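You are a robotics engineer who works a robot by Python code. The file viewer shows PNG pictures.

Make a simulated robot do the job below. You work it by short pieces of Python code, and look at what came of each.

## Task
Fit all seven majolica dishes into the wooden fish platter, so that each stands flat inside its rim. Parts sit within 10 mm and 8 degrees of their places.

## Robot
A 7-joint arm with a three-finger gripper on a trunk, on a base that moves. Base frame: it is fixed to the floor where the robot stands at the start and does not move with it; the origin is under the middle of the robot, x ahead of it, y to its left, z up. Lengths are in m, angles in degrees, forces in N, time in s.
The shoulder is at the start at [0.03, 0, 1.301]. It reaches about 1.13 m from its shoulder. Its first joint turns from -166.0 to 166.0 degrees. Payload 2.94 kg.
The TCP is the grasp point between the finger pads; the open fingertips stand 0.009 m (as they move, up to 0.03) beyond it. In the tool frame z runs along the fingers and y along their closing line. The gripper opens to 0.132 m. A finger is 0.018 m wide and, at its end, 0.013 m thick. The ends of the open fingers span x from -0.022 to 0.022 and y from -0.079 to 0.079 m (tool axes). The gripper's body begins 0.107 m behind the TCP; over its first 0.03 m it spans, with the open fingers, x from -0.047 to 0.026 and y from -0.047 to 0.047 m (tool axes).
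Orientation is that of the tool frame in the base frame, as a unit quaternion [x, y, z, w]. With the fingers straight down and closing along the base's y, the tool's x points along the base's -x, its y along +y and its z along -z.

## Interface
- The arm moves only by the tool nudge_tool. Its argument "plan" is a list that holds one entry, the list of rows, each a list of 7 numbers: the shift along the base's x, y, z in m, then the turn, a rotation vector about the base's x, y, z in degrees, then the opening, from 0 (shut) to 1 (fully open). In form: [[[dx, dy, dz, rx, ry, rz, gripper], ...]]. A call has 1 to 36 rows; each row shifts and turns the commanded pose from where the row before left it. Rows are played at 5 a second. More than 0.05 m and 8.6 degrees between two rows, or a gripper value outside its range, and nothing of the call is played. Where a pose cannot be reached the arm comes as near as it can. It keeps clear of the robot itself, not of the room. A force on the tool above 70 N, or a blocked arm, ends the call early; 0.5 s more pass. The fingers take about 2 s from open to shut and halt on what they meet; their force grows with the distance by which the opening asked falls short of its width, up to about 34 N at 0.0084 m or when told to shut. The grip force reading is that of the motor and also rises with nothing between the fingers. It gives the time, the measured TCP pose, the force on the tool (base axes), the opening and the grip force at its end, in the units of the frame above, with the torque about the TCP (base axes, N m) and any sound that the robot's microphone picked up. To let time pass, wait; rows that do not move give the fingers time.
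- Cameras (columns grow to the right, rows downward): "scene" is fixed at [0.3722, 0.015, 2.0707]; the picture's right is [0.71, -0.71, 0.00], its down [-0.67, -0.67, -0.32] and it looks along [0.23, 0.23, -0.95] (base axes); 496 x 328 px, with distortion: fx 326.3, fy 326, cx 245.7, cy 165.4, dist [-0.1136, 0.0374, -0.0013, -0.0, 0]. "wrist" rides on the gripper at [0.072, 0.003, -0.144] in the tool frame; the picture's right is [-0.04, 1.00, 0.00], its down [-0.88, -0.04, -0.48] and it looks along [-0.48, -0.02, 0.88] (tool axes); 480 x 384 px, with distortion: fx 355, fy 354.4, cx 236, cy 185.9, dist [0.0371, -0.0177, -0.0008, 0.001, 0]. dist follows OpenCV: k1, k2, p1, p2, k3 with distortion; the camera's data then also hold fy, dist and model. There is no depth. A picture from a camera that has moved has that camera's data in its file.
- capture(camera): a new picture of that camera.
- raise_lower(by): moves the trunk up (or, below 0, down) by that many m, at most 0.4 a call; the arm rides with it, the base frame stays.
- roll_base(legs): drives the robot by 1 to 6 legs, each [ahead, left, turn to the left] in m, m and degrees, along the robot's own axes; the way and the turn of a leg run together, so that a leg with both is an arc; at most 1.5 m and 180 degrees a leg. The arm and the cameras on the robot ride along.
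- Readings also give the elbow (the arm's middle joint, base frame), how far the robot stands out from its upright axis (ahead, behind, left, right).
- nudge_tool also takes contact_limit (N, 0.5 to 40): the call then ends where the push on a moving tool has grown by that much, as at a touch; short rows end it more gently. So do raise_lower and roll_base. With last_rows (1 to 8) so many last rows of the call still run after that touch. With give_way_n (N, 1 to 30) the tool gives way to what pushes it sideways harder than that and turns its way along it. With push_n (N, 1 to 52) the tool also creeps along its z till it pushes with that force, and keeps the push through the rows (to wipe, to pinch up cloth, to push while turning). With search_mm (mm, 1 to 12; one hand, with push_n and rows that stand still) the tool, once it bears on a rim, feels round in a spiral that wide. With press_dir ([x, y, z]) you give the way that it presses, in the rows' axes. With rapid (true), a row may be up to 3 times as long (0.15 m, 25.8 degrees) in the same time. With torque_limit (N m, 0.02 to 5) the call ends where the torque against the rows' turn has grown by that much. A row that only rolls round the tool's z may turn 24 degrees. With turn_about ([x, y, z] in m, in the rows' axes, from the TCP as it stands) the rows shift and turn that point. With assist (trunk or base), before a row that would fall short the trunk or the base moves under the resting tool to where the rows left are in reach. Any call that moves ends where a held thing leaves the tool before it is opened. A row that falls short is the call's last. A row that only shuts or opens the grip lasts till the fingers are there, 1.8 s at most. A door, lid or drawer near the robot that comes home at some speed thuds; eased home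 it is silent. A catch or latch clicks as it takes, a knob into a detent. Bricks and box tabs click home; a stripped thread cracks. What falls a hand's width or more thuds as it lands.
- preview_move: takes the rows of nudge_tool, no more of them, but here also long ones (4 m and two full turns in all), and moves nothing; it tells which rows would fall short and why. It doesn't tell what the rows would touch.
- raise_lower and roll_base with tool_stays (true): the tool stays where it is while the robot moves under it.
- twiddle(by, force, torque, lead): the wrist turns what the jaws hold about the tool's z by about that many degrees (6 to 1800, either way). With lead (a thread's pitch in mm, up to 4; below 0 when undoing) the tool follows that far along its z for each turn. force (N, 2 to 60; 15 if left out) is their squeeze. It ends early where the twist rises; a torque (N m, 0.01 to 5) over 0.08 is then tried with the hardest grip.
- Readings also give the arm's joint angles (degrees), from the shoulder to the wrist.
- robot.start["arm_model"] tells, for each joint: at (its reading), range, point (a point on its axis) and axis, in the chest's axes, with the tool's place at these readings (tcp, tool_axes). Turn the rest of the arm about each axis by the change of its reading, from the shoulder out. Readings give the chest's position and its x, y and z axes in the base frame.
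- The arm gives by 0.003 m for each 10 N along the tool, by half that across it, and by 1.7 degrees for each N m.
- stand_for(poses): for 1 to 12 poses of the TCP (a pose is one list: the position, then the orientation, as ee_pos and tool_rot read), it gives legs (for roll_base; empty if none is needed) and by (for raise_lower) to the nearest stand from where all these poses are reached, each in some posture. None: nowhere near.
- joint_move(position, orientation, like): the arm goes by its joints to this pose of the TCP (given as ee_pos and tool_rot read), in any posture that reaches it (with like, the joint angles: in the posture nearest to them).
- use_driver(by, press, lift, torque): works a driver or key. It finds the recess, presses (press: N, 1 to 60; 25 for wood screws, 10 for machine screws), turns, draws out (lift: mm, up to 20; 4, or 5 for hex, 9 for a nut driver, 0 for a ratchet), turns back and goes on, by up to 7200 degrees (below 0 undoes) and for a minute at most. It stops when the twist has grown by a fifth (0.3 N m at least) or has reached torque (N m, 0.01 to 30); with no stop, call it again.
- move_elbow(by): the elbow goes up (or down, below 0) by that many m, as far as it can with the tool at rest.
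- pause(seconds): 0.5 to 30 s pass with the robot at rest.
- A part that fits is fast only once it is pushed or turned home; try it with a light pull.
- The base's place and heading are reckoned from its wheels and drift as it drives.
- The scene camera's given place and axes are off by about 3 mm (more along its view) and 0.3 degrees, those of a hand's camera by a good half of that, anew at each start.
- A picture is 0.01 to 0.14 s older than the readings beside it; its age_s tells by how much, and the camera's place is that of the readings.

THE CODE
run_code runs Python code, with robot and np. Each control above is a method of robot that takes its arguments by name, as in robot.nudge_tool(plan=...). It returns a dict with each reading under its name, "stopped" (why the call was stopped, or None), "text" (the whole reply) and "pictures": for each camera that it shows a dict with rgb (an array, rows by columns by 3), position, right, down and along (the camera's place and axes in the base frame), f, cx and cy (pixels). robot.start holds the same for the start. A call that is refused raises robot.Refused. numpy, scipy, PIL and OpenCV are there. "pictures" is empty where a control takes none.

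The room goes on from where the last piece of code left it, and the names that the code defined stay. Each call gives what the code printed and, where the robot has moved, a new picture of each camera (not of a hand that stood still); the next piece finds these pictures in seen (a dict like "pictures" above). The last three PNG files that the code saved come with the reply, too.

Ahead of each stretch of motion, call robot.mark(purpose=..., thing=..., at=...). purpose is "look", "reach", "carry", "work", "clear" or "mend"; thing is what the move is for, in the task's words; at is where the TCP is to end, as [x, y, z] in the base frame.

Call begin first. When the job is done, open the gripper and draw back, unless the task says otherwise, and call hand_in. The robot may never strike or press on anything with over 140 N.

Request:
begin()

```text
The code runs in /workdir/runs/start0.
time: 0.0
ee_pos: [0.4933, -0.2147, 1.097]
tool_rot: [-0.001, 1.0, 0.0, -0.001]
ft_force: [0.8, 0.2, 0.7]
wrist_torque: [0.02, 0.02, -0.02]
grip_width: 0.132
grasp_force: 0.0
joint angles: [25.0, 11.4, 27.7, 102.8, 0.1, 37.9, -25.1]
elbow: [0.2263, -0.0937, 1.6682]
trunk travel left (down, up): [-0.364, 0.176]
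robot x, y, heading: [-0.0007, 0.0009, -0.1]
stands out: [0.558, 0.27, 0.27, 0.303]
chest position: [0.0053, -0.0014, 1.2996]
chest axes: [[1.0, 0.0, -0.004], [0.0, 1.0, 0.0006], [0.004, -0.0006, 1.0]]
at 0 s; pictures: scene, wrist
```

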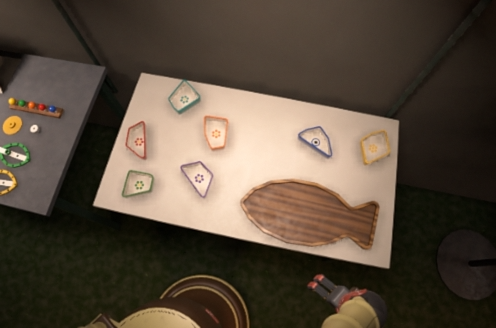

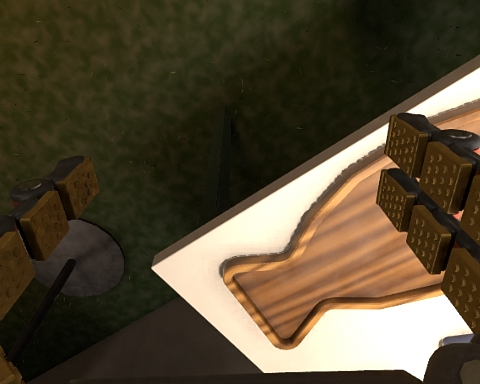

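```python
import cv2
from PIL import Image
s=robot.start
print(s.keys())
for k,v in s.items():
    if k not in('pictures',): print(k,v)
for c,p in s['pictures'].items():
    print(c,{k:v for k,v in p.items() if k!='rgb'})
im=s['pictures']['scene']['rgb']
Image.fromarray(im[50:290,80:420]).resize((340*4,240*4),Image.LANCZOS).save('a.png')
```

```text
dict_keys(['stopped', 'text', 'time', 'ee_pos', 'tool_rot', 'ft_force', 'wrist_torque', 'grip_width', 'grasp_force', 'joint angles', 'elbow', 'trunk travel left (down, up)', 'robot x, y, heading', 'stands out', 'chest position', 'chest axes', 'pictures', 'arm_model'])
stopped None
text time: 0.0
ee_pos: [0.4933, -0.2147, 1.097]
tool_rot: [-0.001, 1.0, 0.0, -0.001]
ft_force: [0.8, 0.2, 0.7]
wrist_torque: [0.02, 0.02, -0.02]
grip_width: 0.132
grasp_force: 0.0
joint angles: [25.0, 11.4, 27.7, 102.8, 0.1, 37.9, -25.1]
elbow: [0.2263, -0.0937, 1.6682]
trunk travel left (down, up): [-0.364, 0.176]
robot x, y, heading: [-0.0007, 0.0009, -0.1]
stands out: [0.558, 0.27, 0.27, 0.303]
chest position: [0.0053, -0.0014, 1.2996]
chest axes: [[1.0, 0.0, -0.004], [0.0, 1.0, 0.0006], [0.004, -0.0006, 1.0]]
time 0.0
ee_pos [0.4933, -0.2147, 1.097]
tool_rot [-0.001, 1.0, 0.0, -0.001]
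ft_force [0.8, 0.2, 0.7]
wrist_torque [0.02, 0.02, -0.02]
grip_width 0.132
grasp_force 0.0
joint angles [25.0, 11.4, 27.7, 102.8, 0.1, 37.9, -25.1]
elbow [0.2263, -0.0937, 1.6682]
trunk travel left (down, up) [-0.364, 0.176]
robot x, y, heading [-0.0007, 0.0009, -0.1]
stands out [0.558, 0.27, 0.27, 0.303]
chest position [0.0053, -0.0014, 1.2996]
chest axes [[1.0, 0.0, -0.004], [0.0, 1.0, 0.0006], [0.004, -0.0006, 1.0]]
arm_model {'at': [25.0, 11.4, 27.73, 102.79, 0.1, 37.92, -25.08], 'range': [[-164.0, 164.0], [-84.0, 118.0], [-26.0, 95.0], [2.0, 147.0], [-164.0, 164.0], [-115.0, 115.0], [-172.0, 172.0]], 'point': [[0.0255, 0.0007, -0.1768], [0.0248, 0.0008, 0.0012], [0.064, -0.0177, 0.2205], [0.2205, -0.0909, 0.3684], [0.3244, -0.1392, 0.2905], [0.4821, -0.2125, 0.0702], [0.4826, -0.2126, 0.0002]], 'axis': [[0.004, -0.0006, -1.0], [0.4226, 0.9063, 0.0011], [0.4226, 0.9063, 0.0011], [0.4226, 0.9063, 0.0011], [0.5621, -0.2612, -0.7848], [0.4239, 0.9057, 0.0022], [0.007, -0.0008, -1.0]], 'slides': [False, False, False, False, False, False, False], 'tcp': [0.484, -0.2127, -0.1978], 'tool_axes': [[-1.0, 0.0, -0.007], [0.0, 1.0, -0.0008], [0.007, -0.0008, -1.0]]}
scene {'position': array([0.3722, 0.015 , 2.0707]), 'right': array([ 0.7051, -0.7091,  0.    ]), 'down': array([-0.6709, -0.6672, -0.3236]), 'along': array([ 0.2295,  0.2282, -0.9462]), 'f': 326.3, 'cx': 245.7, 'cy': 165.4, 'fy': 326.0, 'dist': array([-0.1136,  0.0374, -0.0013, -0.    ,  0.    ]), 'model': 'radial', 'age_s': 0.091}
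wrist {'position': array([ 0.4205, -0.2111,  1.2399]), 'right': array([4.220e-02, 9.991e-01, 7.000e-04]), 'down': array([ 0.8793, -0.0374,  0.4748]), 'along': array([ 0.4744, -0.0194, -0.8801]), 'f': 355.0, 'cx': 236.0, 'cy': 185.9, 'fy': 354.4, 'dist': array([ 0.0371, -0.0177, -0.0008,  0.001 ,  0.    ]), 'model': 'radial', 'age_s': 0.096}
at 0 s; pictures: a.png
```

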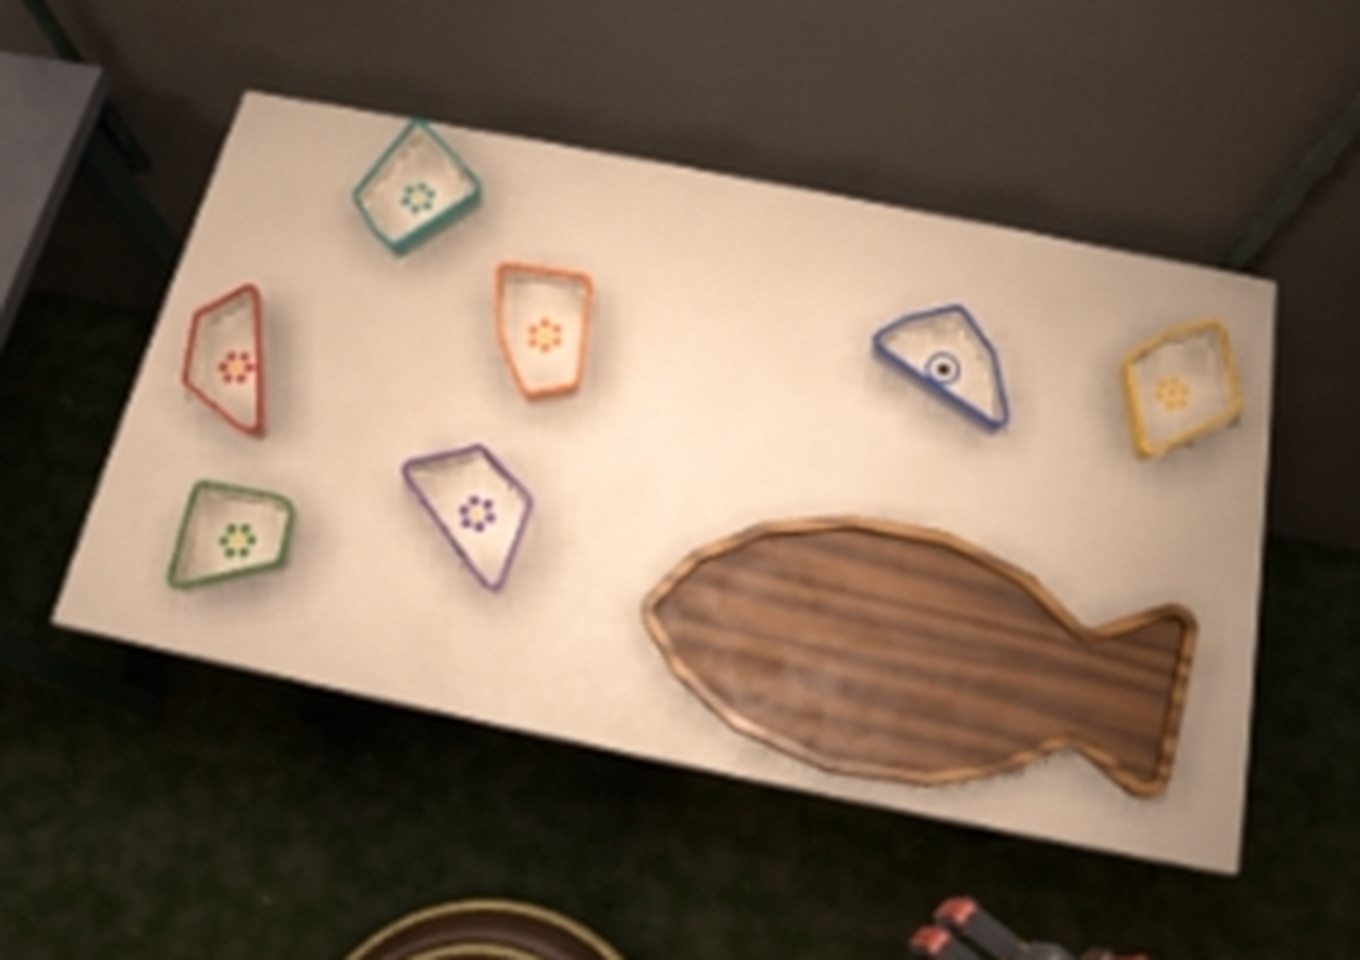

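```python
from scipy.spatial.transform import Rotation as Rot
from scipy import optimize, ndimage
def K(p): return np.array([[p['f'],0,p['cx']],[0,p['fy'],p['cy']],[0,0,1.]])
def Rm(p):
    M=np.array([p['right'],p['down'],p['along']],float)
    u,_,vt=np.linalg.svd(M); return u@vt
def rays(p,uv):
    uv=np.array(uv,float).reshape(-1,1,2)
    n=cv2.undistortPointsIter(uv,K(p),np.array(p['dist'],float),None,None,(3,50,1e-10)).reshape(-1,2)
    return np.c_[n,np.ones(len(n))]@Rm(p)
def back(p,uv,z):
    d=rays(p,uv); o=np.array(p['position'])
    return o+d*((z-o[2])/d[:,2])[:,None]
def proj(p,X):
    X=np.array(X,float).reshape(-1,3)
    c=(X-p['position'])@Rm(p).T
    x=c[:,0]/c[:,2];y=c[:,1]/c[:,2];k1,k2,p1,p2,k3=p['dist']
    r=x*x+y*y; f=1+k1*r+k2*r*r+k3*r**3
    xd=x*f+2*p1*x*y+p2*(r+2*x*x); yd=y*f+p1*(r+2*y*y)+2*p2*x*y
    return np.c_[p['f']*xd+p['cx'],p['fy']*yd+p['cy']]
def tri(obs):
    A=np.zeros((3,3));b=np.zeros(3)
    for p,uv in obs:
        d=rays(p,[uv])[0];d/=np.linalg.norm(d);M=np.eye(3)-np.outer(d,d)
        A+=M;b+=M@p['position']
    X=np.linalg.solve(A,b)
    return X,[np.round(proj(p,X)[0]-uv,2) for p,uv in obs]
S0=s['pictures']['scene'];W0=s['pictures']['wrist']
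def sc(u,v): return [(u+.5)/4-.5+80,(v+.5)/4-.5+50]
print(tri([(S0,sc(1238,873)),(W0,[151.5,266.5])]))
caps=[robot.capture(camera='scene')['pictures']['scene']['rgb'].astype(float) for i in range(8)]
print(np.std(caps,axis=0).mean())
Savg=np.mean(caps,axis=0)
Image.fromarray(Savg.astype(np.uint8)[50:290,80:420]).resize((340*4,240*4),Image.BICUBIC).save('a.png')
Image.fromarray(W0['rgb']).resize((480*3,384*3),Image.BICUBIC).save('b.png')
```

```text
(array([ 0.75803861, -0.34644714,  0.84717791]), [array([-0.12, -0.11]), array([-0.39,  0.06])])
0.6888137394618754
at 0 s; pictures: a.png, b.png
```

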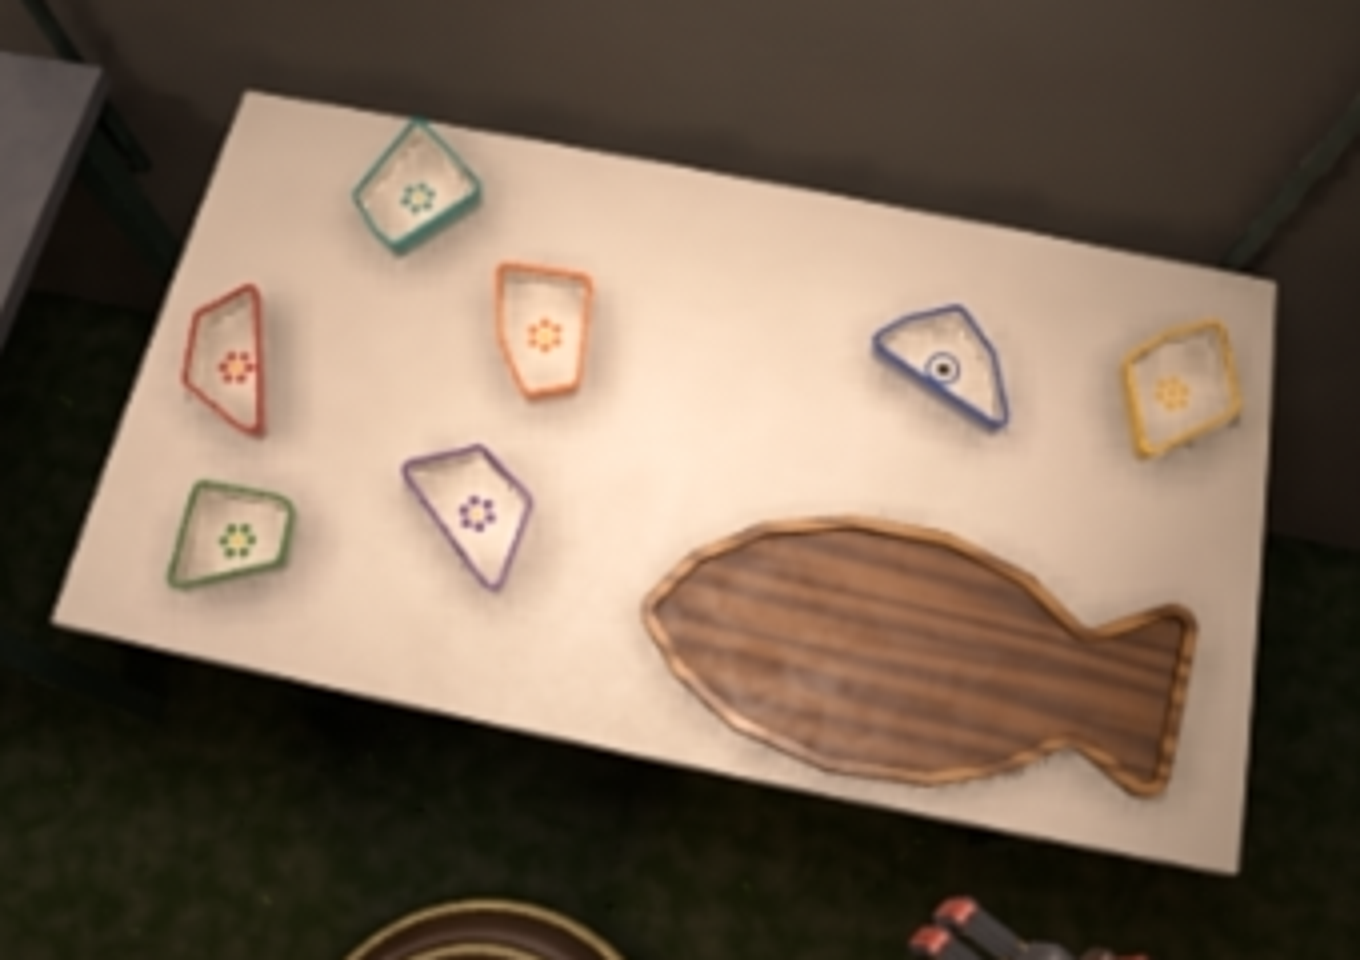

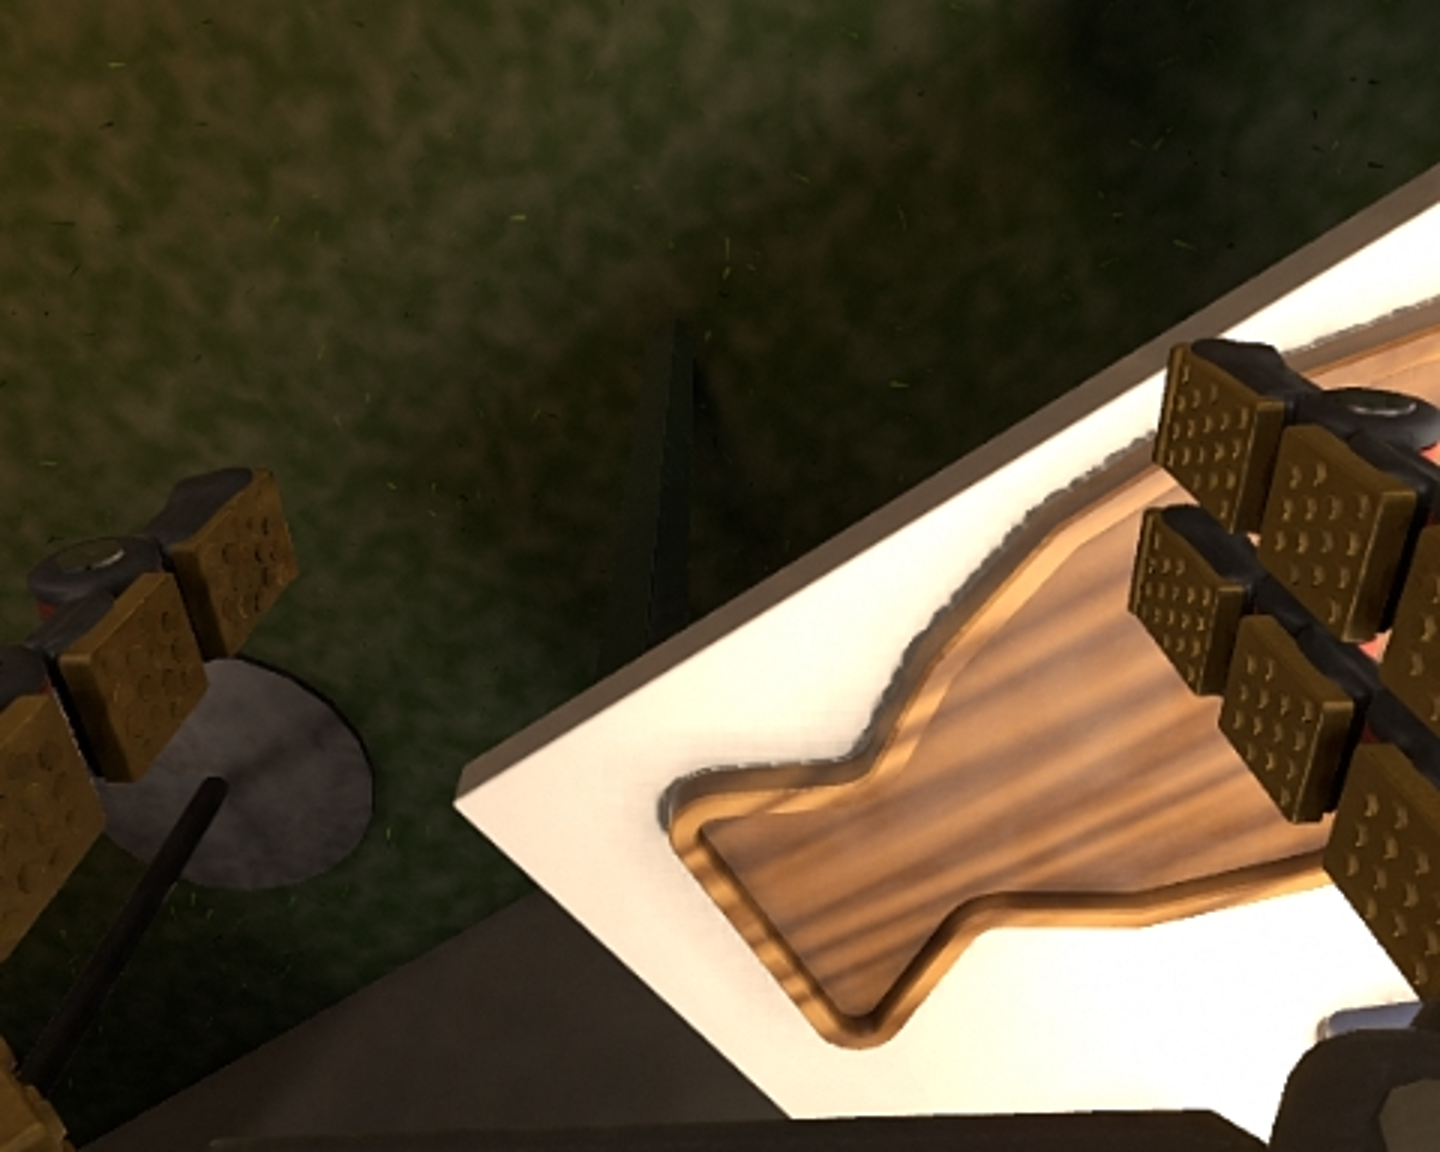

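```python
ZT=0.848
C=back(S0,[sc(1238,873),sc(1277,283),sc(246,91),sc(52,622)],ZT);print(C, [np.linalg.norm(C[i]-C[i-1]) for i in range(4)])
e=C[0]-C[3]; print(np.degrees(np.arctan2(e[1],e[0]))); e=C[1]-C[2]; print(np.degrees(np.arctan2(e[1],e[0])))
def ortho(p,z,c,w,h,res,ang=0,img=None,interp=cv2.INTER_CUBIC):
    a=np.radians(ang);ex=np.array([np.cos(a),np.sin(a)]);ey=np.array([np.sin(a),-np.cos(a)])
    W=int(round(w/res));H=int(round(h/res))
    U,V=np.meshgrid((np.arange(W)-W/2)*res,(np.arange(H)-H/2)*res)
    XY=np.array(c[:2])+U[...,None]*ex+V[...,None]*ey
    X=np.c_[XY.reshape(-1,2),np.full(W*H,z)]
    uv=proj(p,X)
    cc=(X-p['position'])@Rm(p).T
    bad=(cc[:,2]<0.01)|(np.hypot(cc[:,0],cc[:,1])>1.3*cc[:,2]); uv[bad]=-100
    uv=uv.reshape(H,W,2).astype(np.float32)
    im=cv2.remap(p['rgb'] if img is None else img,uv[...,0],uv[...,1],interp)
    tow=lambda q:(np.array(c[:2])+(np.array(q,float)[...,0:1]-W/2)*res*ex+(np.array(q,float)[...,1:2]-H/2)*res*ey)
    top=lambda X:np.stack([(np.array(X)[...,:2]-c[:2])@ex/res+W/2,(np.array(X)[...,:2]-c[:2])@ey/res+H/2],-1)
    return im,tow,top
S0['rgb']=np.round(Savg).astype(np.uint8)
TA=np.degrees(np.arctan2(e[1],e[0]));TC=C.mean(0)
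im,tow,top=ortho(S0,ZT+0.03,TC,1.2,0.7,0.0008,TA)
Image.fromarray(im).save('a.png');print(TC)
```

```text
[[ 0.75777815 -0.34677014  0.848     ]
 [ 1.27413871 -0.01101966  0.848     ]
 [ 0.65070774  0.95347614  0.848     ]
 [ 0.13135458  0.61727039  0.848     ]] [np.float64(1.1496871888348832), np.float64(0.6159193184760695), np.float64(1.148441693145682), np.float64(0.6186776262227716)]
-56.98460523234614
-57.122173498049655
[0.70349479 0.30323918 0.848     ]
at 0 s; pictures: a.png
```

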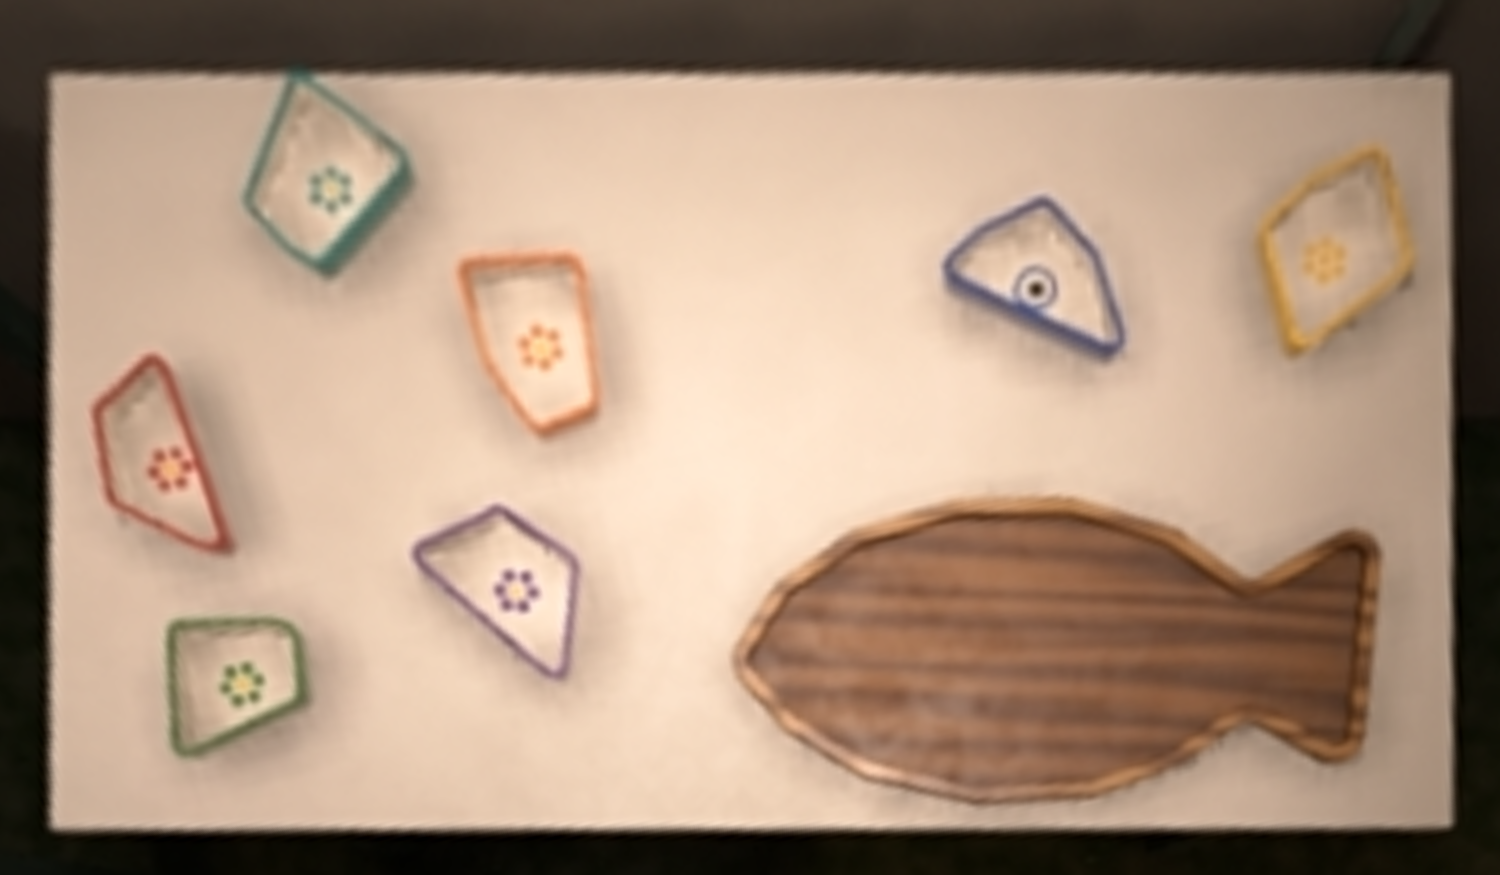

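```python
cen={'teal':(325,172),'orange':(532,340),'red':(160,455),'green':(238,685),'purple':(500,590),'blue':(1035,278),'yellow':(1338,250)}
cenw={k:tow(v) for k,v in cen.items()};print(cenw)
tiles=[];tw={}
for k in cen:
    im,t,_=ortho(S0,ZT+0.03,cenw[k],0.2,0.2,0.0005,TA,interp=cv2.INTER_LANCZOS4);tw[k]=t
    tiles.append(im)
tiles.append(tiles[0]*0)
Image.fromarray(np.vstack([np.hstack(tiles[:4]),np.hstack(tiles[4:])])).save('a.png')
PC=tow((1060,650));print(PC)
im,twp,_=ortho(S0,ZT+0.02,PC,0.6,0.32,0.0004,TA,interp=cv2.INTER_LANCZOS4)
Image.fromarray(im).save('b.png')
im,twp,_=ortho(W0,ZT+0.02,PC,0.6,0.32,0.0004,TA,interp=cv2.INTER_LANCZOS4)
Image.fromarray(im).save('c.png')
```

```text
{'teal': array([0.69730587, 0.70408262]), 'orange': array([0.67432859, 0.4920478 ]), 'red': array([0.43551222, 0.69203906]), 'green': array([0.31485731, 0.53974936]), 'purple': array([0.49246564, 0.40497755]), 'blue': array([0.93442678, 0.18102553]), 'yellow': array([ 1.08482569, -0.01038943])}
[0.69535036 0.00267693]
at 0 s; pictures: a.png, b.png, c.png
```

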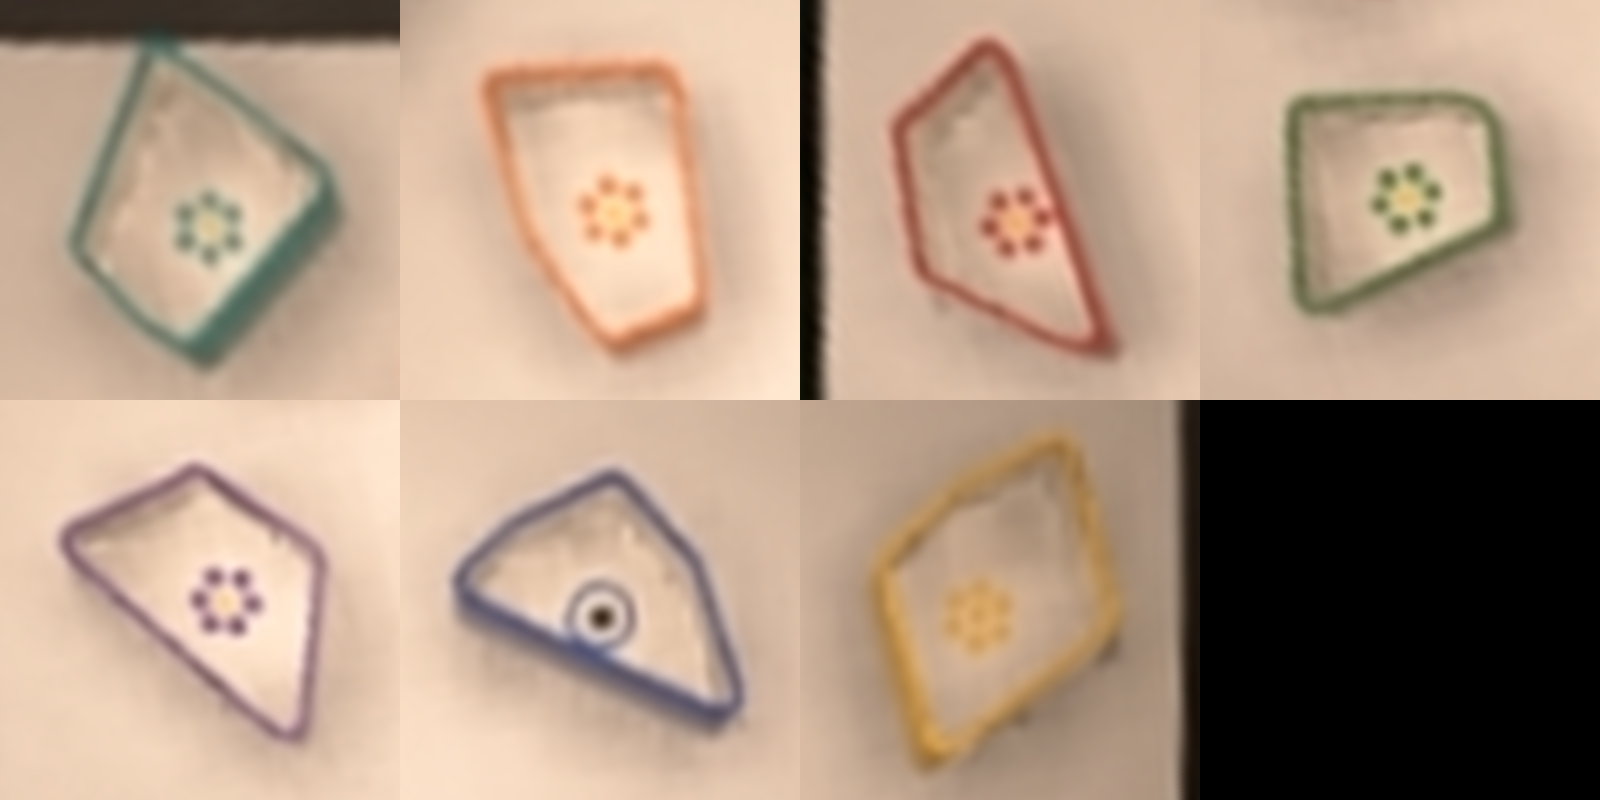

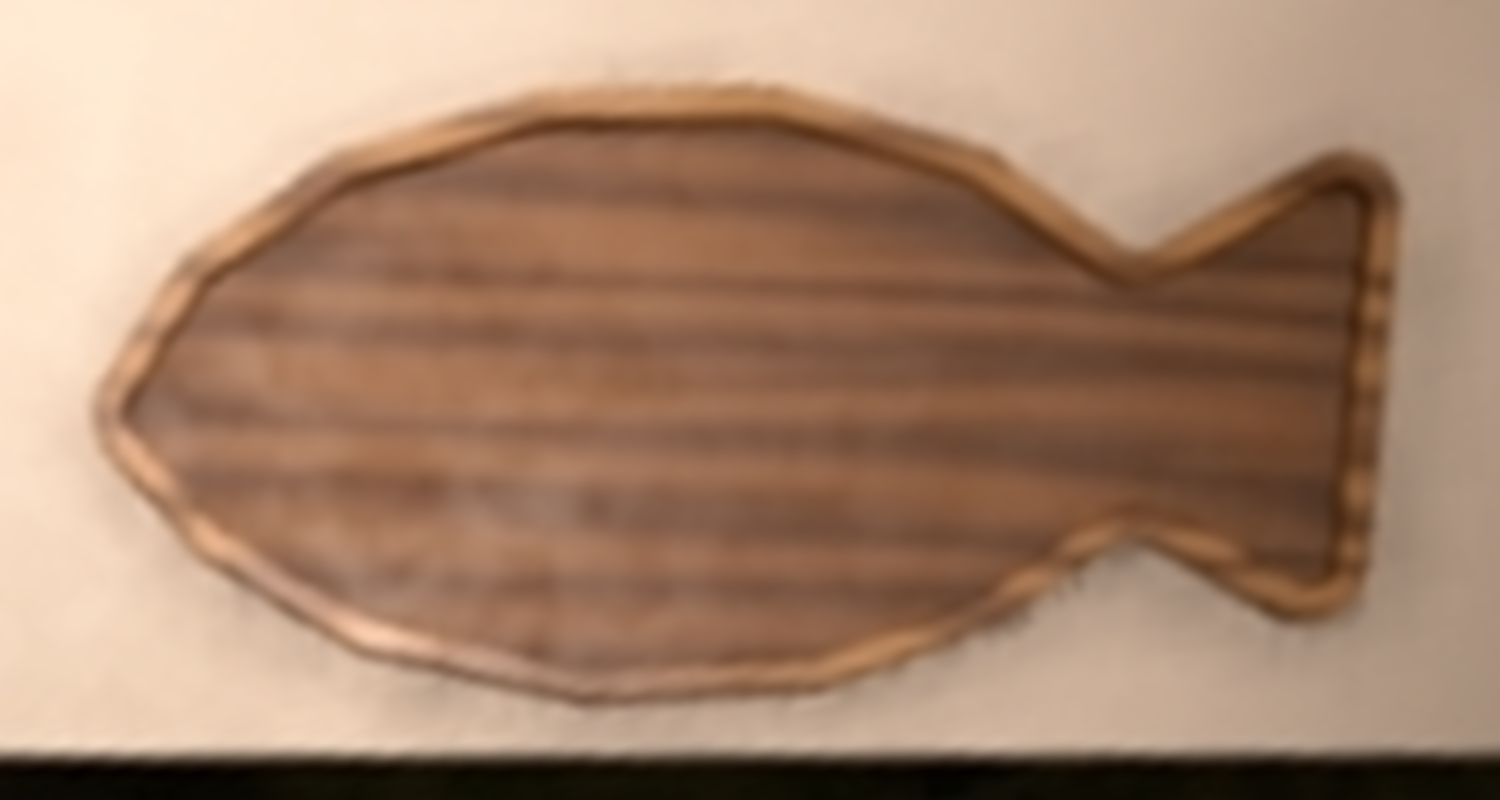

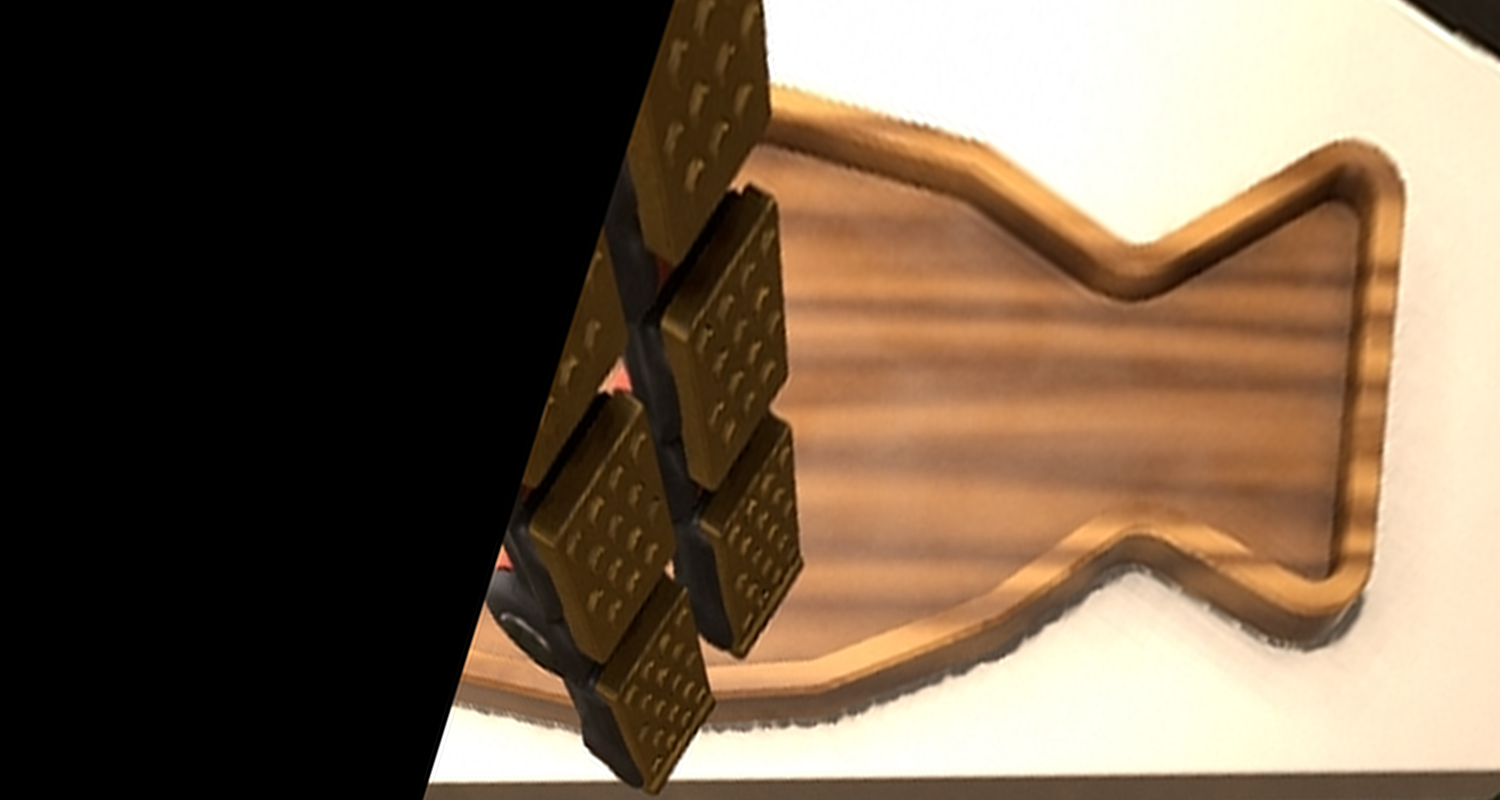

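```python
px={'teal':[(150,26),(338,172),(195,360),(130,322),(66,246)],
'orange':[(78,68),(282,58),(310,305),(214,355),(122,238)],
'red':[(196,28),(318,362),(118,278),(90,122)],
'green':[(86,94),(295,90),(312,222),(96,325)],
'purple':[(196,60),(330,152),(302,354),(50,138)],
'blue':[(216,66),(302,156),(352,325),(44,182),(106,120)],
'yellow':[(270,26),(326,222),(122,368),(72,160),(150,88)]}
def area(P): return 0.5*np.sum(P[:,0]*np.roll(P[:,1],-1)-P[:,1]*np.roll(P[:,0],-1))
def ccw(P): return P if area(P)>0 else P[::-1].copy()
def centroid(P):
    Q=np.roll(P,-1,0);c=P[:,0]*Q[:,1]-P[:,1]*Q[:,0]; return ((P+Q)*c[:,None]).sum(0)/(3*c.sum())
D={k:ccw(tw[k](np.array(v))) for k,v in px.items()}
PL=ccw(twp(np.array([(122,412),(200,280),(340,180),(545,117),(775,115),(972,177),(1135,285),(1365,168),(1335,600),(1135,510),(975,610),(815,660),(590,675),(375,625),(205,525)])))
print(area(PL),sum(area(v) for v in D.values()))
for k,v in D.items(): print(k,np.round(np.linalg.norm(np.roll(v,-1,0)-v,axis=1)*1000))
def R2(a): return np.array([[np.cos(a),-np.sin(a)],[np.sin(a),np.cos(a)]])
def sdist(P,X):
    A=P[None];B=np.roll(P,-1,0)[None];X_=X[:,None]
    t=np.clip(((X_-A)*(B-A)).sum(-1)/((B-A)**2).sum(-1),0,1)
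    d=np.linalg.norm(X_-A-t[...,None]*(B-A),axis=-1).min(1)
    c=((A[...,1]>X_[...,1])!=(B[...,1]>X_[...,1]))&(X_[...,0]<(B[...,0]-A[...,0])*(X_[...,1]-A[...,1])/(B[...,1]-A[...,1]+1e-15)+A[...,0])
    return np.where(c.sum(1)%2==1,-d,d)
def samp(P,st=0.006,m=0.006):
    o=[]
    for a,b in zip(P,np.roll(P,-1,0)):
        L=np.linalg.norm(b-a);t=np.linspace(m/L,1-m/L,max(2,int(L/st)));o.append(a+t[:,None]*(b-a))
    return np.vstack(o)
import time
t0=time.time()
g0=PL.min(0)-0.15;gx,gy=np.meshgrid(np.arange(400),np.arange(400),indexing='ij')
SD=sdist(PL,g0+0.002*np.c_[gx.ravel(),gy.ravel()]).reshape(400,400)
cands={}
ins=np.argwhere(SD<-0.025)
for k,P in D.items():
    c=centroid(P);Q=samp(P)-c;L=[]
    for a in np.arange(0,360,3):
        q=np.round(Q@R2(np.radians(a)).T/0.002).astype(int)
        v=SD[ins[:,0,None]+q[None,:,0],ins[:,1,None]+q[None,:,1]]
        scv=np.exp(-((v+0.003)/0.003)**2).sum(1)*(v.max(1)<0.001)
        for i in np.argsort(-scv)[:25]: L.append((scv[i],a,*(g0+0.002*ins[i])))
    L.sort(reverse=True);keep=[]
    for l in L:
        if l[0]<8:break
        if all(abs((l[1]-m[1]+180)%360-180)>10 or np.hypot(l[2]-m[2],l[3]-m[3])>0.012 for m in keep): keep.append(l)
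        if len(keep)>150:break
    cands[k]=keep;print(k,len(keep),np.round(keep[:3],3).tolist())
print(time.time()-t0)
```

```text
0.08087559999999998 0.07512675000000003
teal [ 50.  38. 118. 119. 118.]
orange [ 74.  54. 124. 102.  88.]
red [ 79. 108. 178.  71.]
green [120.  67. 105. 116.]
purple [166. 102.  81.  83.]
blue [ 44. 170.  88.  62.  61.]
yellow [ 53. 107. 125. 102.  68.]
teal 151 [[20.181, 303.0, 0.797, -0.149], [19.613, 294.0, 0.605, 0.057], [19.464, 291.0, 0.719, 0.079]]
orange 151 [[25.826, 285.0, 0.621, 0.159], [23.431, 42.0, 0.585, 0.097], [23.104, 273.0, 0.649, 0.149]]
red 145 [[25.319, 354.0, 0.587, 0.151], [24.339, 171.0, 0.765, -0.087], [23.419, 225.0, 0.777, -0.149]]
green 151 [[24.182, 174.0, 0.807, -0.149], [19.601, 75.0, 0.599, 0.063], [19.536, 321.0, 0.601, 0.041]]
purple 151 [[51.234, 126.0, 0.809, -0.163], [21.216, 246.0, 0.805, -0.139], [20.209, 18.0, 0.779, -0.143]]
blue 136 [[37.832, 111.0, 0.807, -0.167], [36.036, 108.0, 0.597, 0.167], [26.497, 234.0, 0.813, -0.141]]
yellow 136 [[19.351, 357.0, 0.625, 0.151], [18.974, 327.0, 0.645, -0.017], [18.95, 171.0, 0.721, -0.079]]
8.028974294662476
at 0 s; pictures: none, as the robot has not moved
```

```python
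def place(k,pose,DD=None):
    P=(DD or D)[k];return (P-centroid(P))@R2(np.radians(pose[0])).T+np.array(pose[1:3])
def mask(P):
    m=np.zeros((200,200),np.uint8);cv2.fillPoly(m,[np.round((P-g0)/0.004*16).astype(np.int32)],1,shift=4)
    return cv2.erode(m,cv2.getStructuringElement(cv2.MORPH_CROSS,(3,3))).ravel().astype(np.float32)
cc=dict(cands);cc['purple']=cands['purple'][:1];cc['blue']=cands['blue'][1:2]
M={k:np.array([mask(place(k,c[1:])) for c in v]) for k,v in cc.items()}
order=['purple','blue','teal','yellow','orange','red','green']
OV={(a,b):M[a]@M[b].T for a in order for b in order if a!=b}
beam=np.zeros((1,1),int);cost=np.zeros(1)
for n,k in enumerate(order[1:],1):
    c=cost[:,None]+sum(OV[order[j],k][beam[:,j]] for j in range(n))
    idx=np.argsort(c.ravel())[:40000];i,j=np.unravel_index(idx,c.shape)
    beam=np.c_[beam[i],j];cost=c.ravel()[idx]
print(cost[:20])
col={'teal':(0,160,160),'orange':(255,120,0),'red':(220,0,0),'green':(0,170,0),'purple':(150,0,200),'blue':(0,0,255),'yellow':(240,220,0)}
ims=[]
for b in beam[:4]:
    im,_,tp=ortho(S0,ZT+0.02,PC,0.6,0.32,0.0008,TA)
    for k,i in zip(order,b):
        cv2.polylines(im,[np.round(tp(place(k,cc[k][i][1:]))).astype(np.int32)],True,col[k],2)
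    ims.append(im);print({k:np.round(cc[k][i][1:],3).tolist() for k,i in zip(order,b)})
Image.fromarray(np.vstack([np.hstack(ims[:2]),np.hstack(ims[2:])])).save('a.png')
```

```text
[16. 17. 23. 26. 27. 28. 31. 31. 32. 34. 34. 35. 38. 38. 38. 39. 40. 41.
 41. 41.]
{'purple': [126.0, 0.809, -0.163], 'blue': [108.0, 0.597, 0.167], 'teal': [213.0, 0.741, 0.013], 'yellow': [339.0, 0.683, 0.113], 'orange': [72.0, 0.651, -0.035], 'red': [171.0, 0.765, -0.087], 'green': [165.0, 0.599, 0.059]}
{'purple': [126.0, 0.809, -0.163], 'blue': [108.0, 0.597, 0.167], 'teal': [207.0, 0.745, -0.001], 'yellow': [333.0, 0.695, 0.103], 'orange': [72.0, 0.651, -0.035], 'red': [171.0, 0.765, -0.087], 'green': [165.0, 0.599, 0.059]}
{'purple': [126.0, 0.809, -0.163], 'blue': [108.0, 0.597, 0.167], 'teal': [213.0, 0.741, 0.013], 'yellow': [339.0, 0.683, 0.113], 'orange': [72.0, 0.651, -0.035], 'red': [174.0, 0.767, -0.075], 'green': [165.0, 0.599, 0.059]}
{'purple': [126.0, 0.809, -0.163], 'blue': [108.0, 0.597, 0.167], 'teal': [207.0, 0.745, -0.001], 'yellow': [333.0, 0.695, 0.103], 'orange': [72.0, 0.651, -0.035], 'red': [171.0, 0.765, -0.087], 'green': [162.0, 0.595, 0.073]}
at 0 s; pictures: a.png
```

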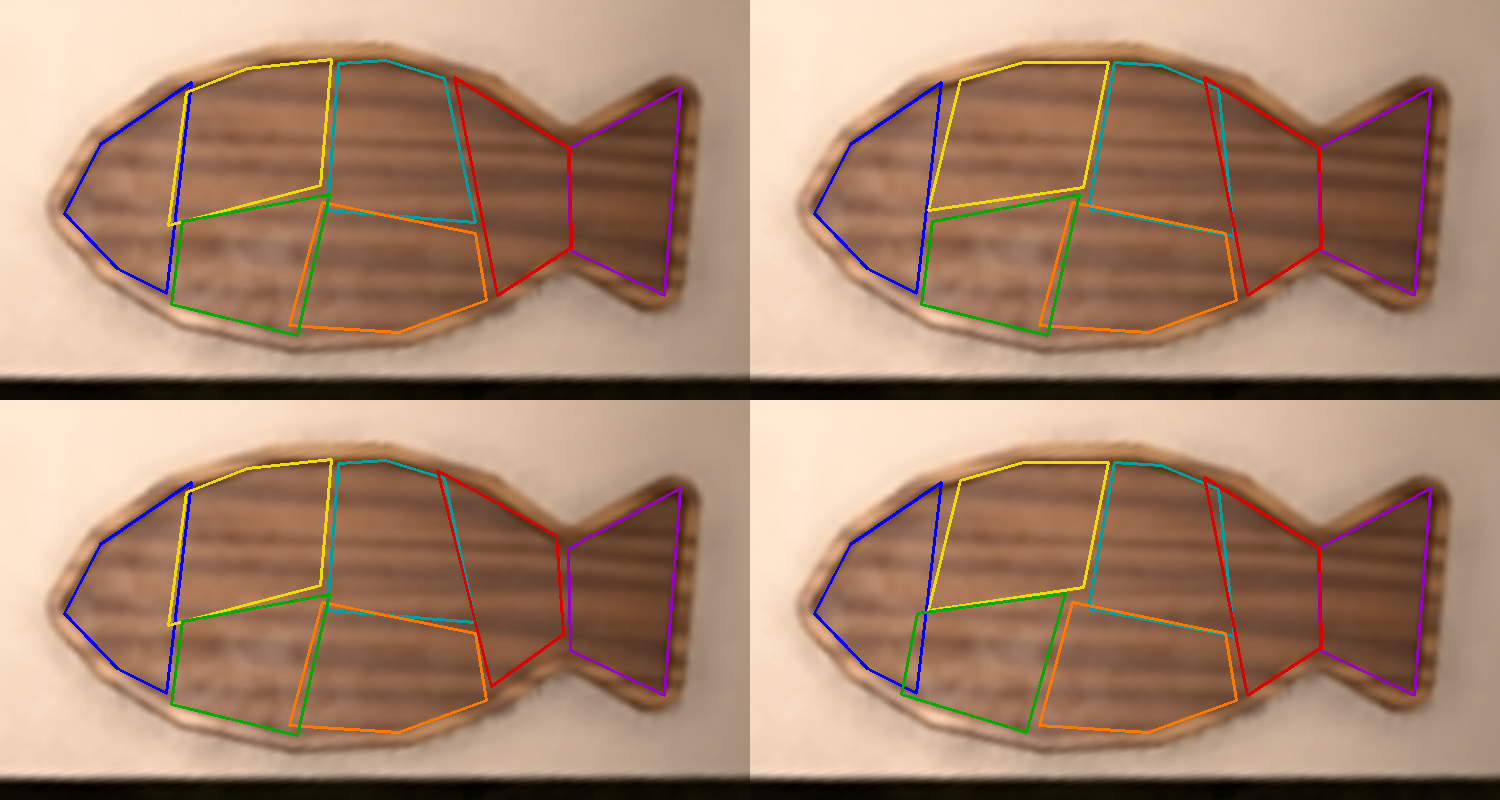

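```python
sol={k:np.array(cc[k][i][1:]) for k,i in zip(order,beam[0])}
def layout(sol,DD,PLL,g=0.008,gr=0.006):
    ks=list(sol);SP={k:samp(DD[k],0.008,0.008)-centroid(DD[k]) for k in ks}
    def res(x):
        x=x.reshape(-1,3);Ps={k:place(k,x[i],DD) for i,k in enumerate(ks)};r=[]
        for i,k in enumerate(ks):
            q=SP[k]@R2(np.radians(x[i,0])).T+x[i,1:]
            r.append(np.maximum(0,sdist(PLL,q)+gr)*1.4)
            r.append(np.maximum(0,g-np.min([sdist(Ps[j],q) for j in ks if j!=k],0)))
        return np.concatenate(r)*1000
    o=optimize.least_squares(res,np.array([sol[k] for k in ks]).ravel(),x_scale=np.tile([1,.001,.001],len(ks)),max_nfev=40)
    return {k:o.x.reshape(-1,3)[i] for i,k in enumerate(ks)}
sol=layout(sol,D,PL)
im,_,tp=ortho(S0,ZT+0.02,PC,0.6,0.32,0.0004,TA)
for k in order:
    P=place(k,sol[k]);cv2.polylines(im,[np.round(tp(P)).astype(np.int32)],True,col[k],2)
    for i in range(len(P)):
        m=(P[i]+P[(i+1)%len(P)])/2;e=P[(i+1)%len(P)]-P[i]
        cv2.putText(im,str(i),tuple(np.round(tp(m*.8+.2*centroid(P))).astype(int)),0,0.7,col[k],2)
        if sdist(PL,m[None])[0]>-0.01:
            m0=(D[k][i]+D[k][(i+1)%len(P)])/2;e0=D[k][(i+1)%len(P)]-D[k][i]
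            print(k,i,'len',round(np.linalg.norm(e),3),'from',m0.round(3),'out',round(np.degrees(np.arctan2(-e0[0],e0[1]))),'to',m.round(3),'out',round(np.degrees(np.arctan2(-e[0],e[1]))))
Image.fromarray(im).save('a.png');print(sol)
Image.fromarray(cv2.convertScaleAbs(S0['rgb'],alpha=2.5)).resize((1488,984),Image.BICUBIC).save('b.png')
```

```text
purple 0 len 0.166 from [0.467 0.403] out 172 to [ 0.831 -0.194] out -61
purple 1 len 0.102 from [0.502 0.342] out -65 to [ 0.858 -0.13 ] out 62
purple 3 len 0.083 from [0.514 0.465] out 61 to [ 0.752 -0.193] out -172
blue 0 len 0.044 from [0.921 0.247] out 78 to [0.538 0.128] out -175
blue 2 len 0.088 from [0.952 0.117] out -41 to [0.654 0.196] out 67
blue 3 len 0.062 from [0.988 0.18 ] out -13 to [0.582 0.211] out 94
blue 4 len 0.061 from [0.969 0.226] out 59 to [0.544 0.18 ] out 166
teal 0 len 0.05 from [0.634 0.724] out 163 to [0.804 0.027] out 13
teal 1 len 0.038 from [0.628 0.682] out -177 to [0.788 0.067] out 32
yellow 0 len 0.053 from [1.093 0.048] out 76 to [0.715 0.156] out 53
yellow 4 len 0.068 from [1.148 0.024] out 60 to [0.756 0.114] out 37
orange 0 len 0.074 from [0.625 0.479] out 161 to [ 0.65  -0.097] out -124
orange 4 len 0.088 from [0.667 0.547] out 137 to [ 0.596 -0.039] out -147
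red 1 len 0.108 from [0.39  0.652] out -170 to [ 0.814 -0.052] out 0
red 3 len 0.071 from [0.473 0.75 ] out 74 to [ 0.715 -0.133] out -116
green 2 len 0.105 from [0.358 0.573] out 34 to [0.552 0.049] out -160
{'purple': array([126.60091325,   0.80952913,  -0.16418918]), 'blue': array([107.1414198 ,   0.59601869,   0.1690197 ]), 'teal': array([2.09821303e+02, 7.43852432e-01, 1.01028265e-02]), 'yellow': array([3.37199269e+02, 6.89127862e-01, 1.08804486e-01]), 'orange': array([ 7.51168276e+01,  6.51570842e-01, -3.93744825e-02]), 'red': array([ 1.69635664e+02,  7.64578681e-01, -8.66096837e-02]), 'green': array([1.65786678e+02, 5.96998286e-01, 6.31896720e-02])}
at 0 s; pictures: a.png, b.png
```

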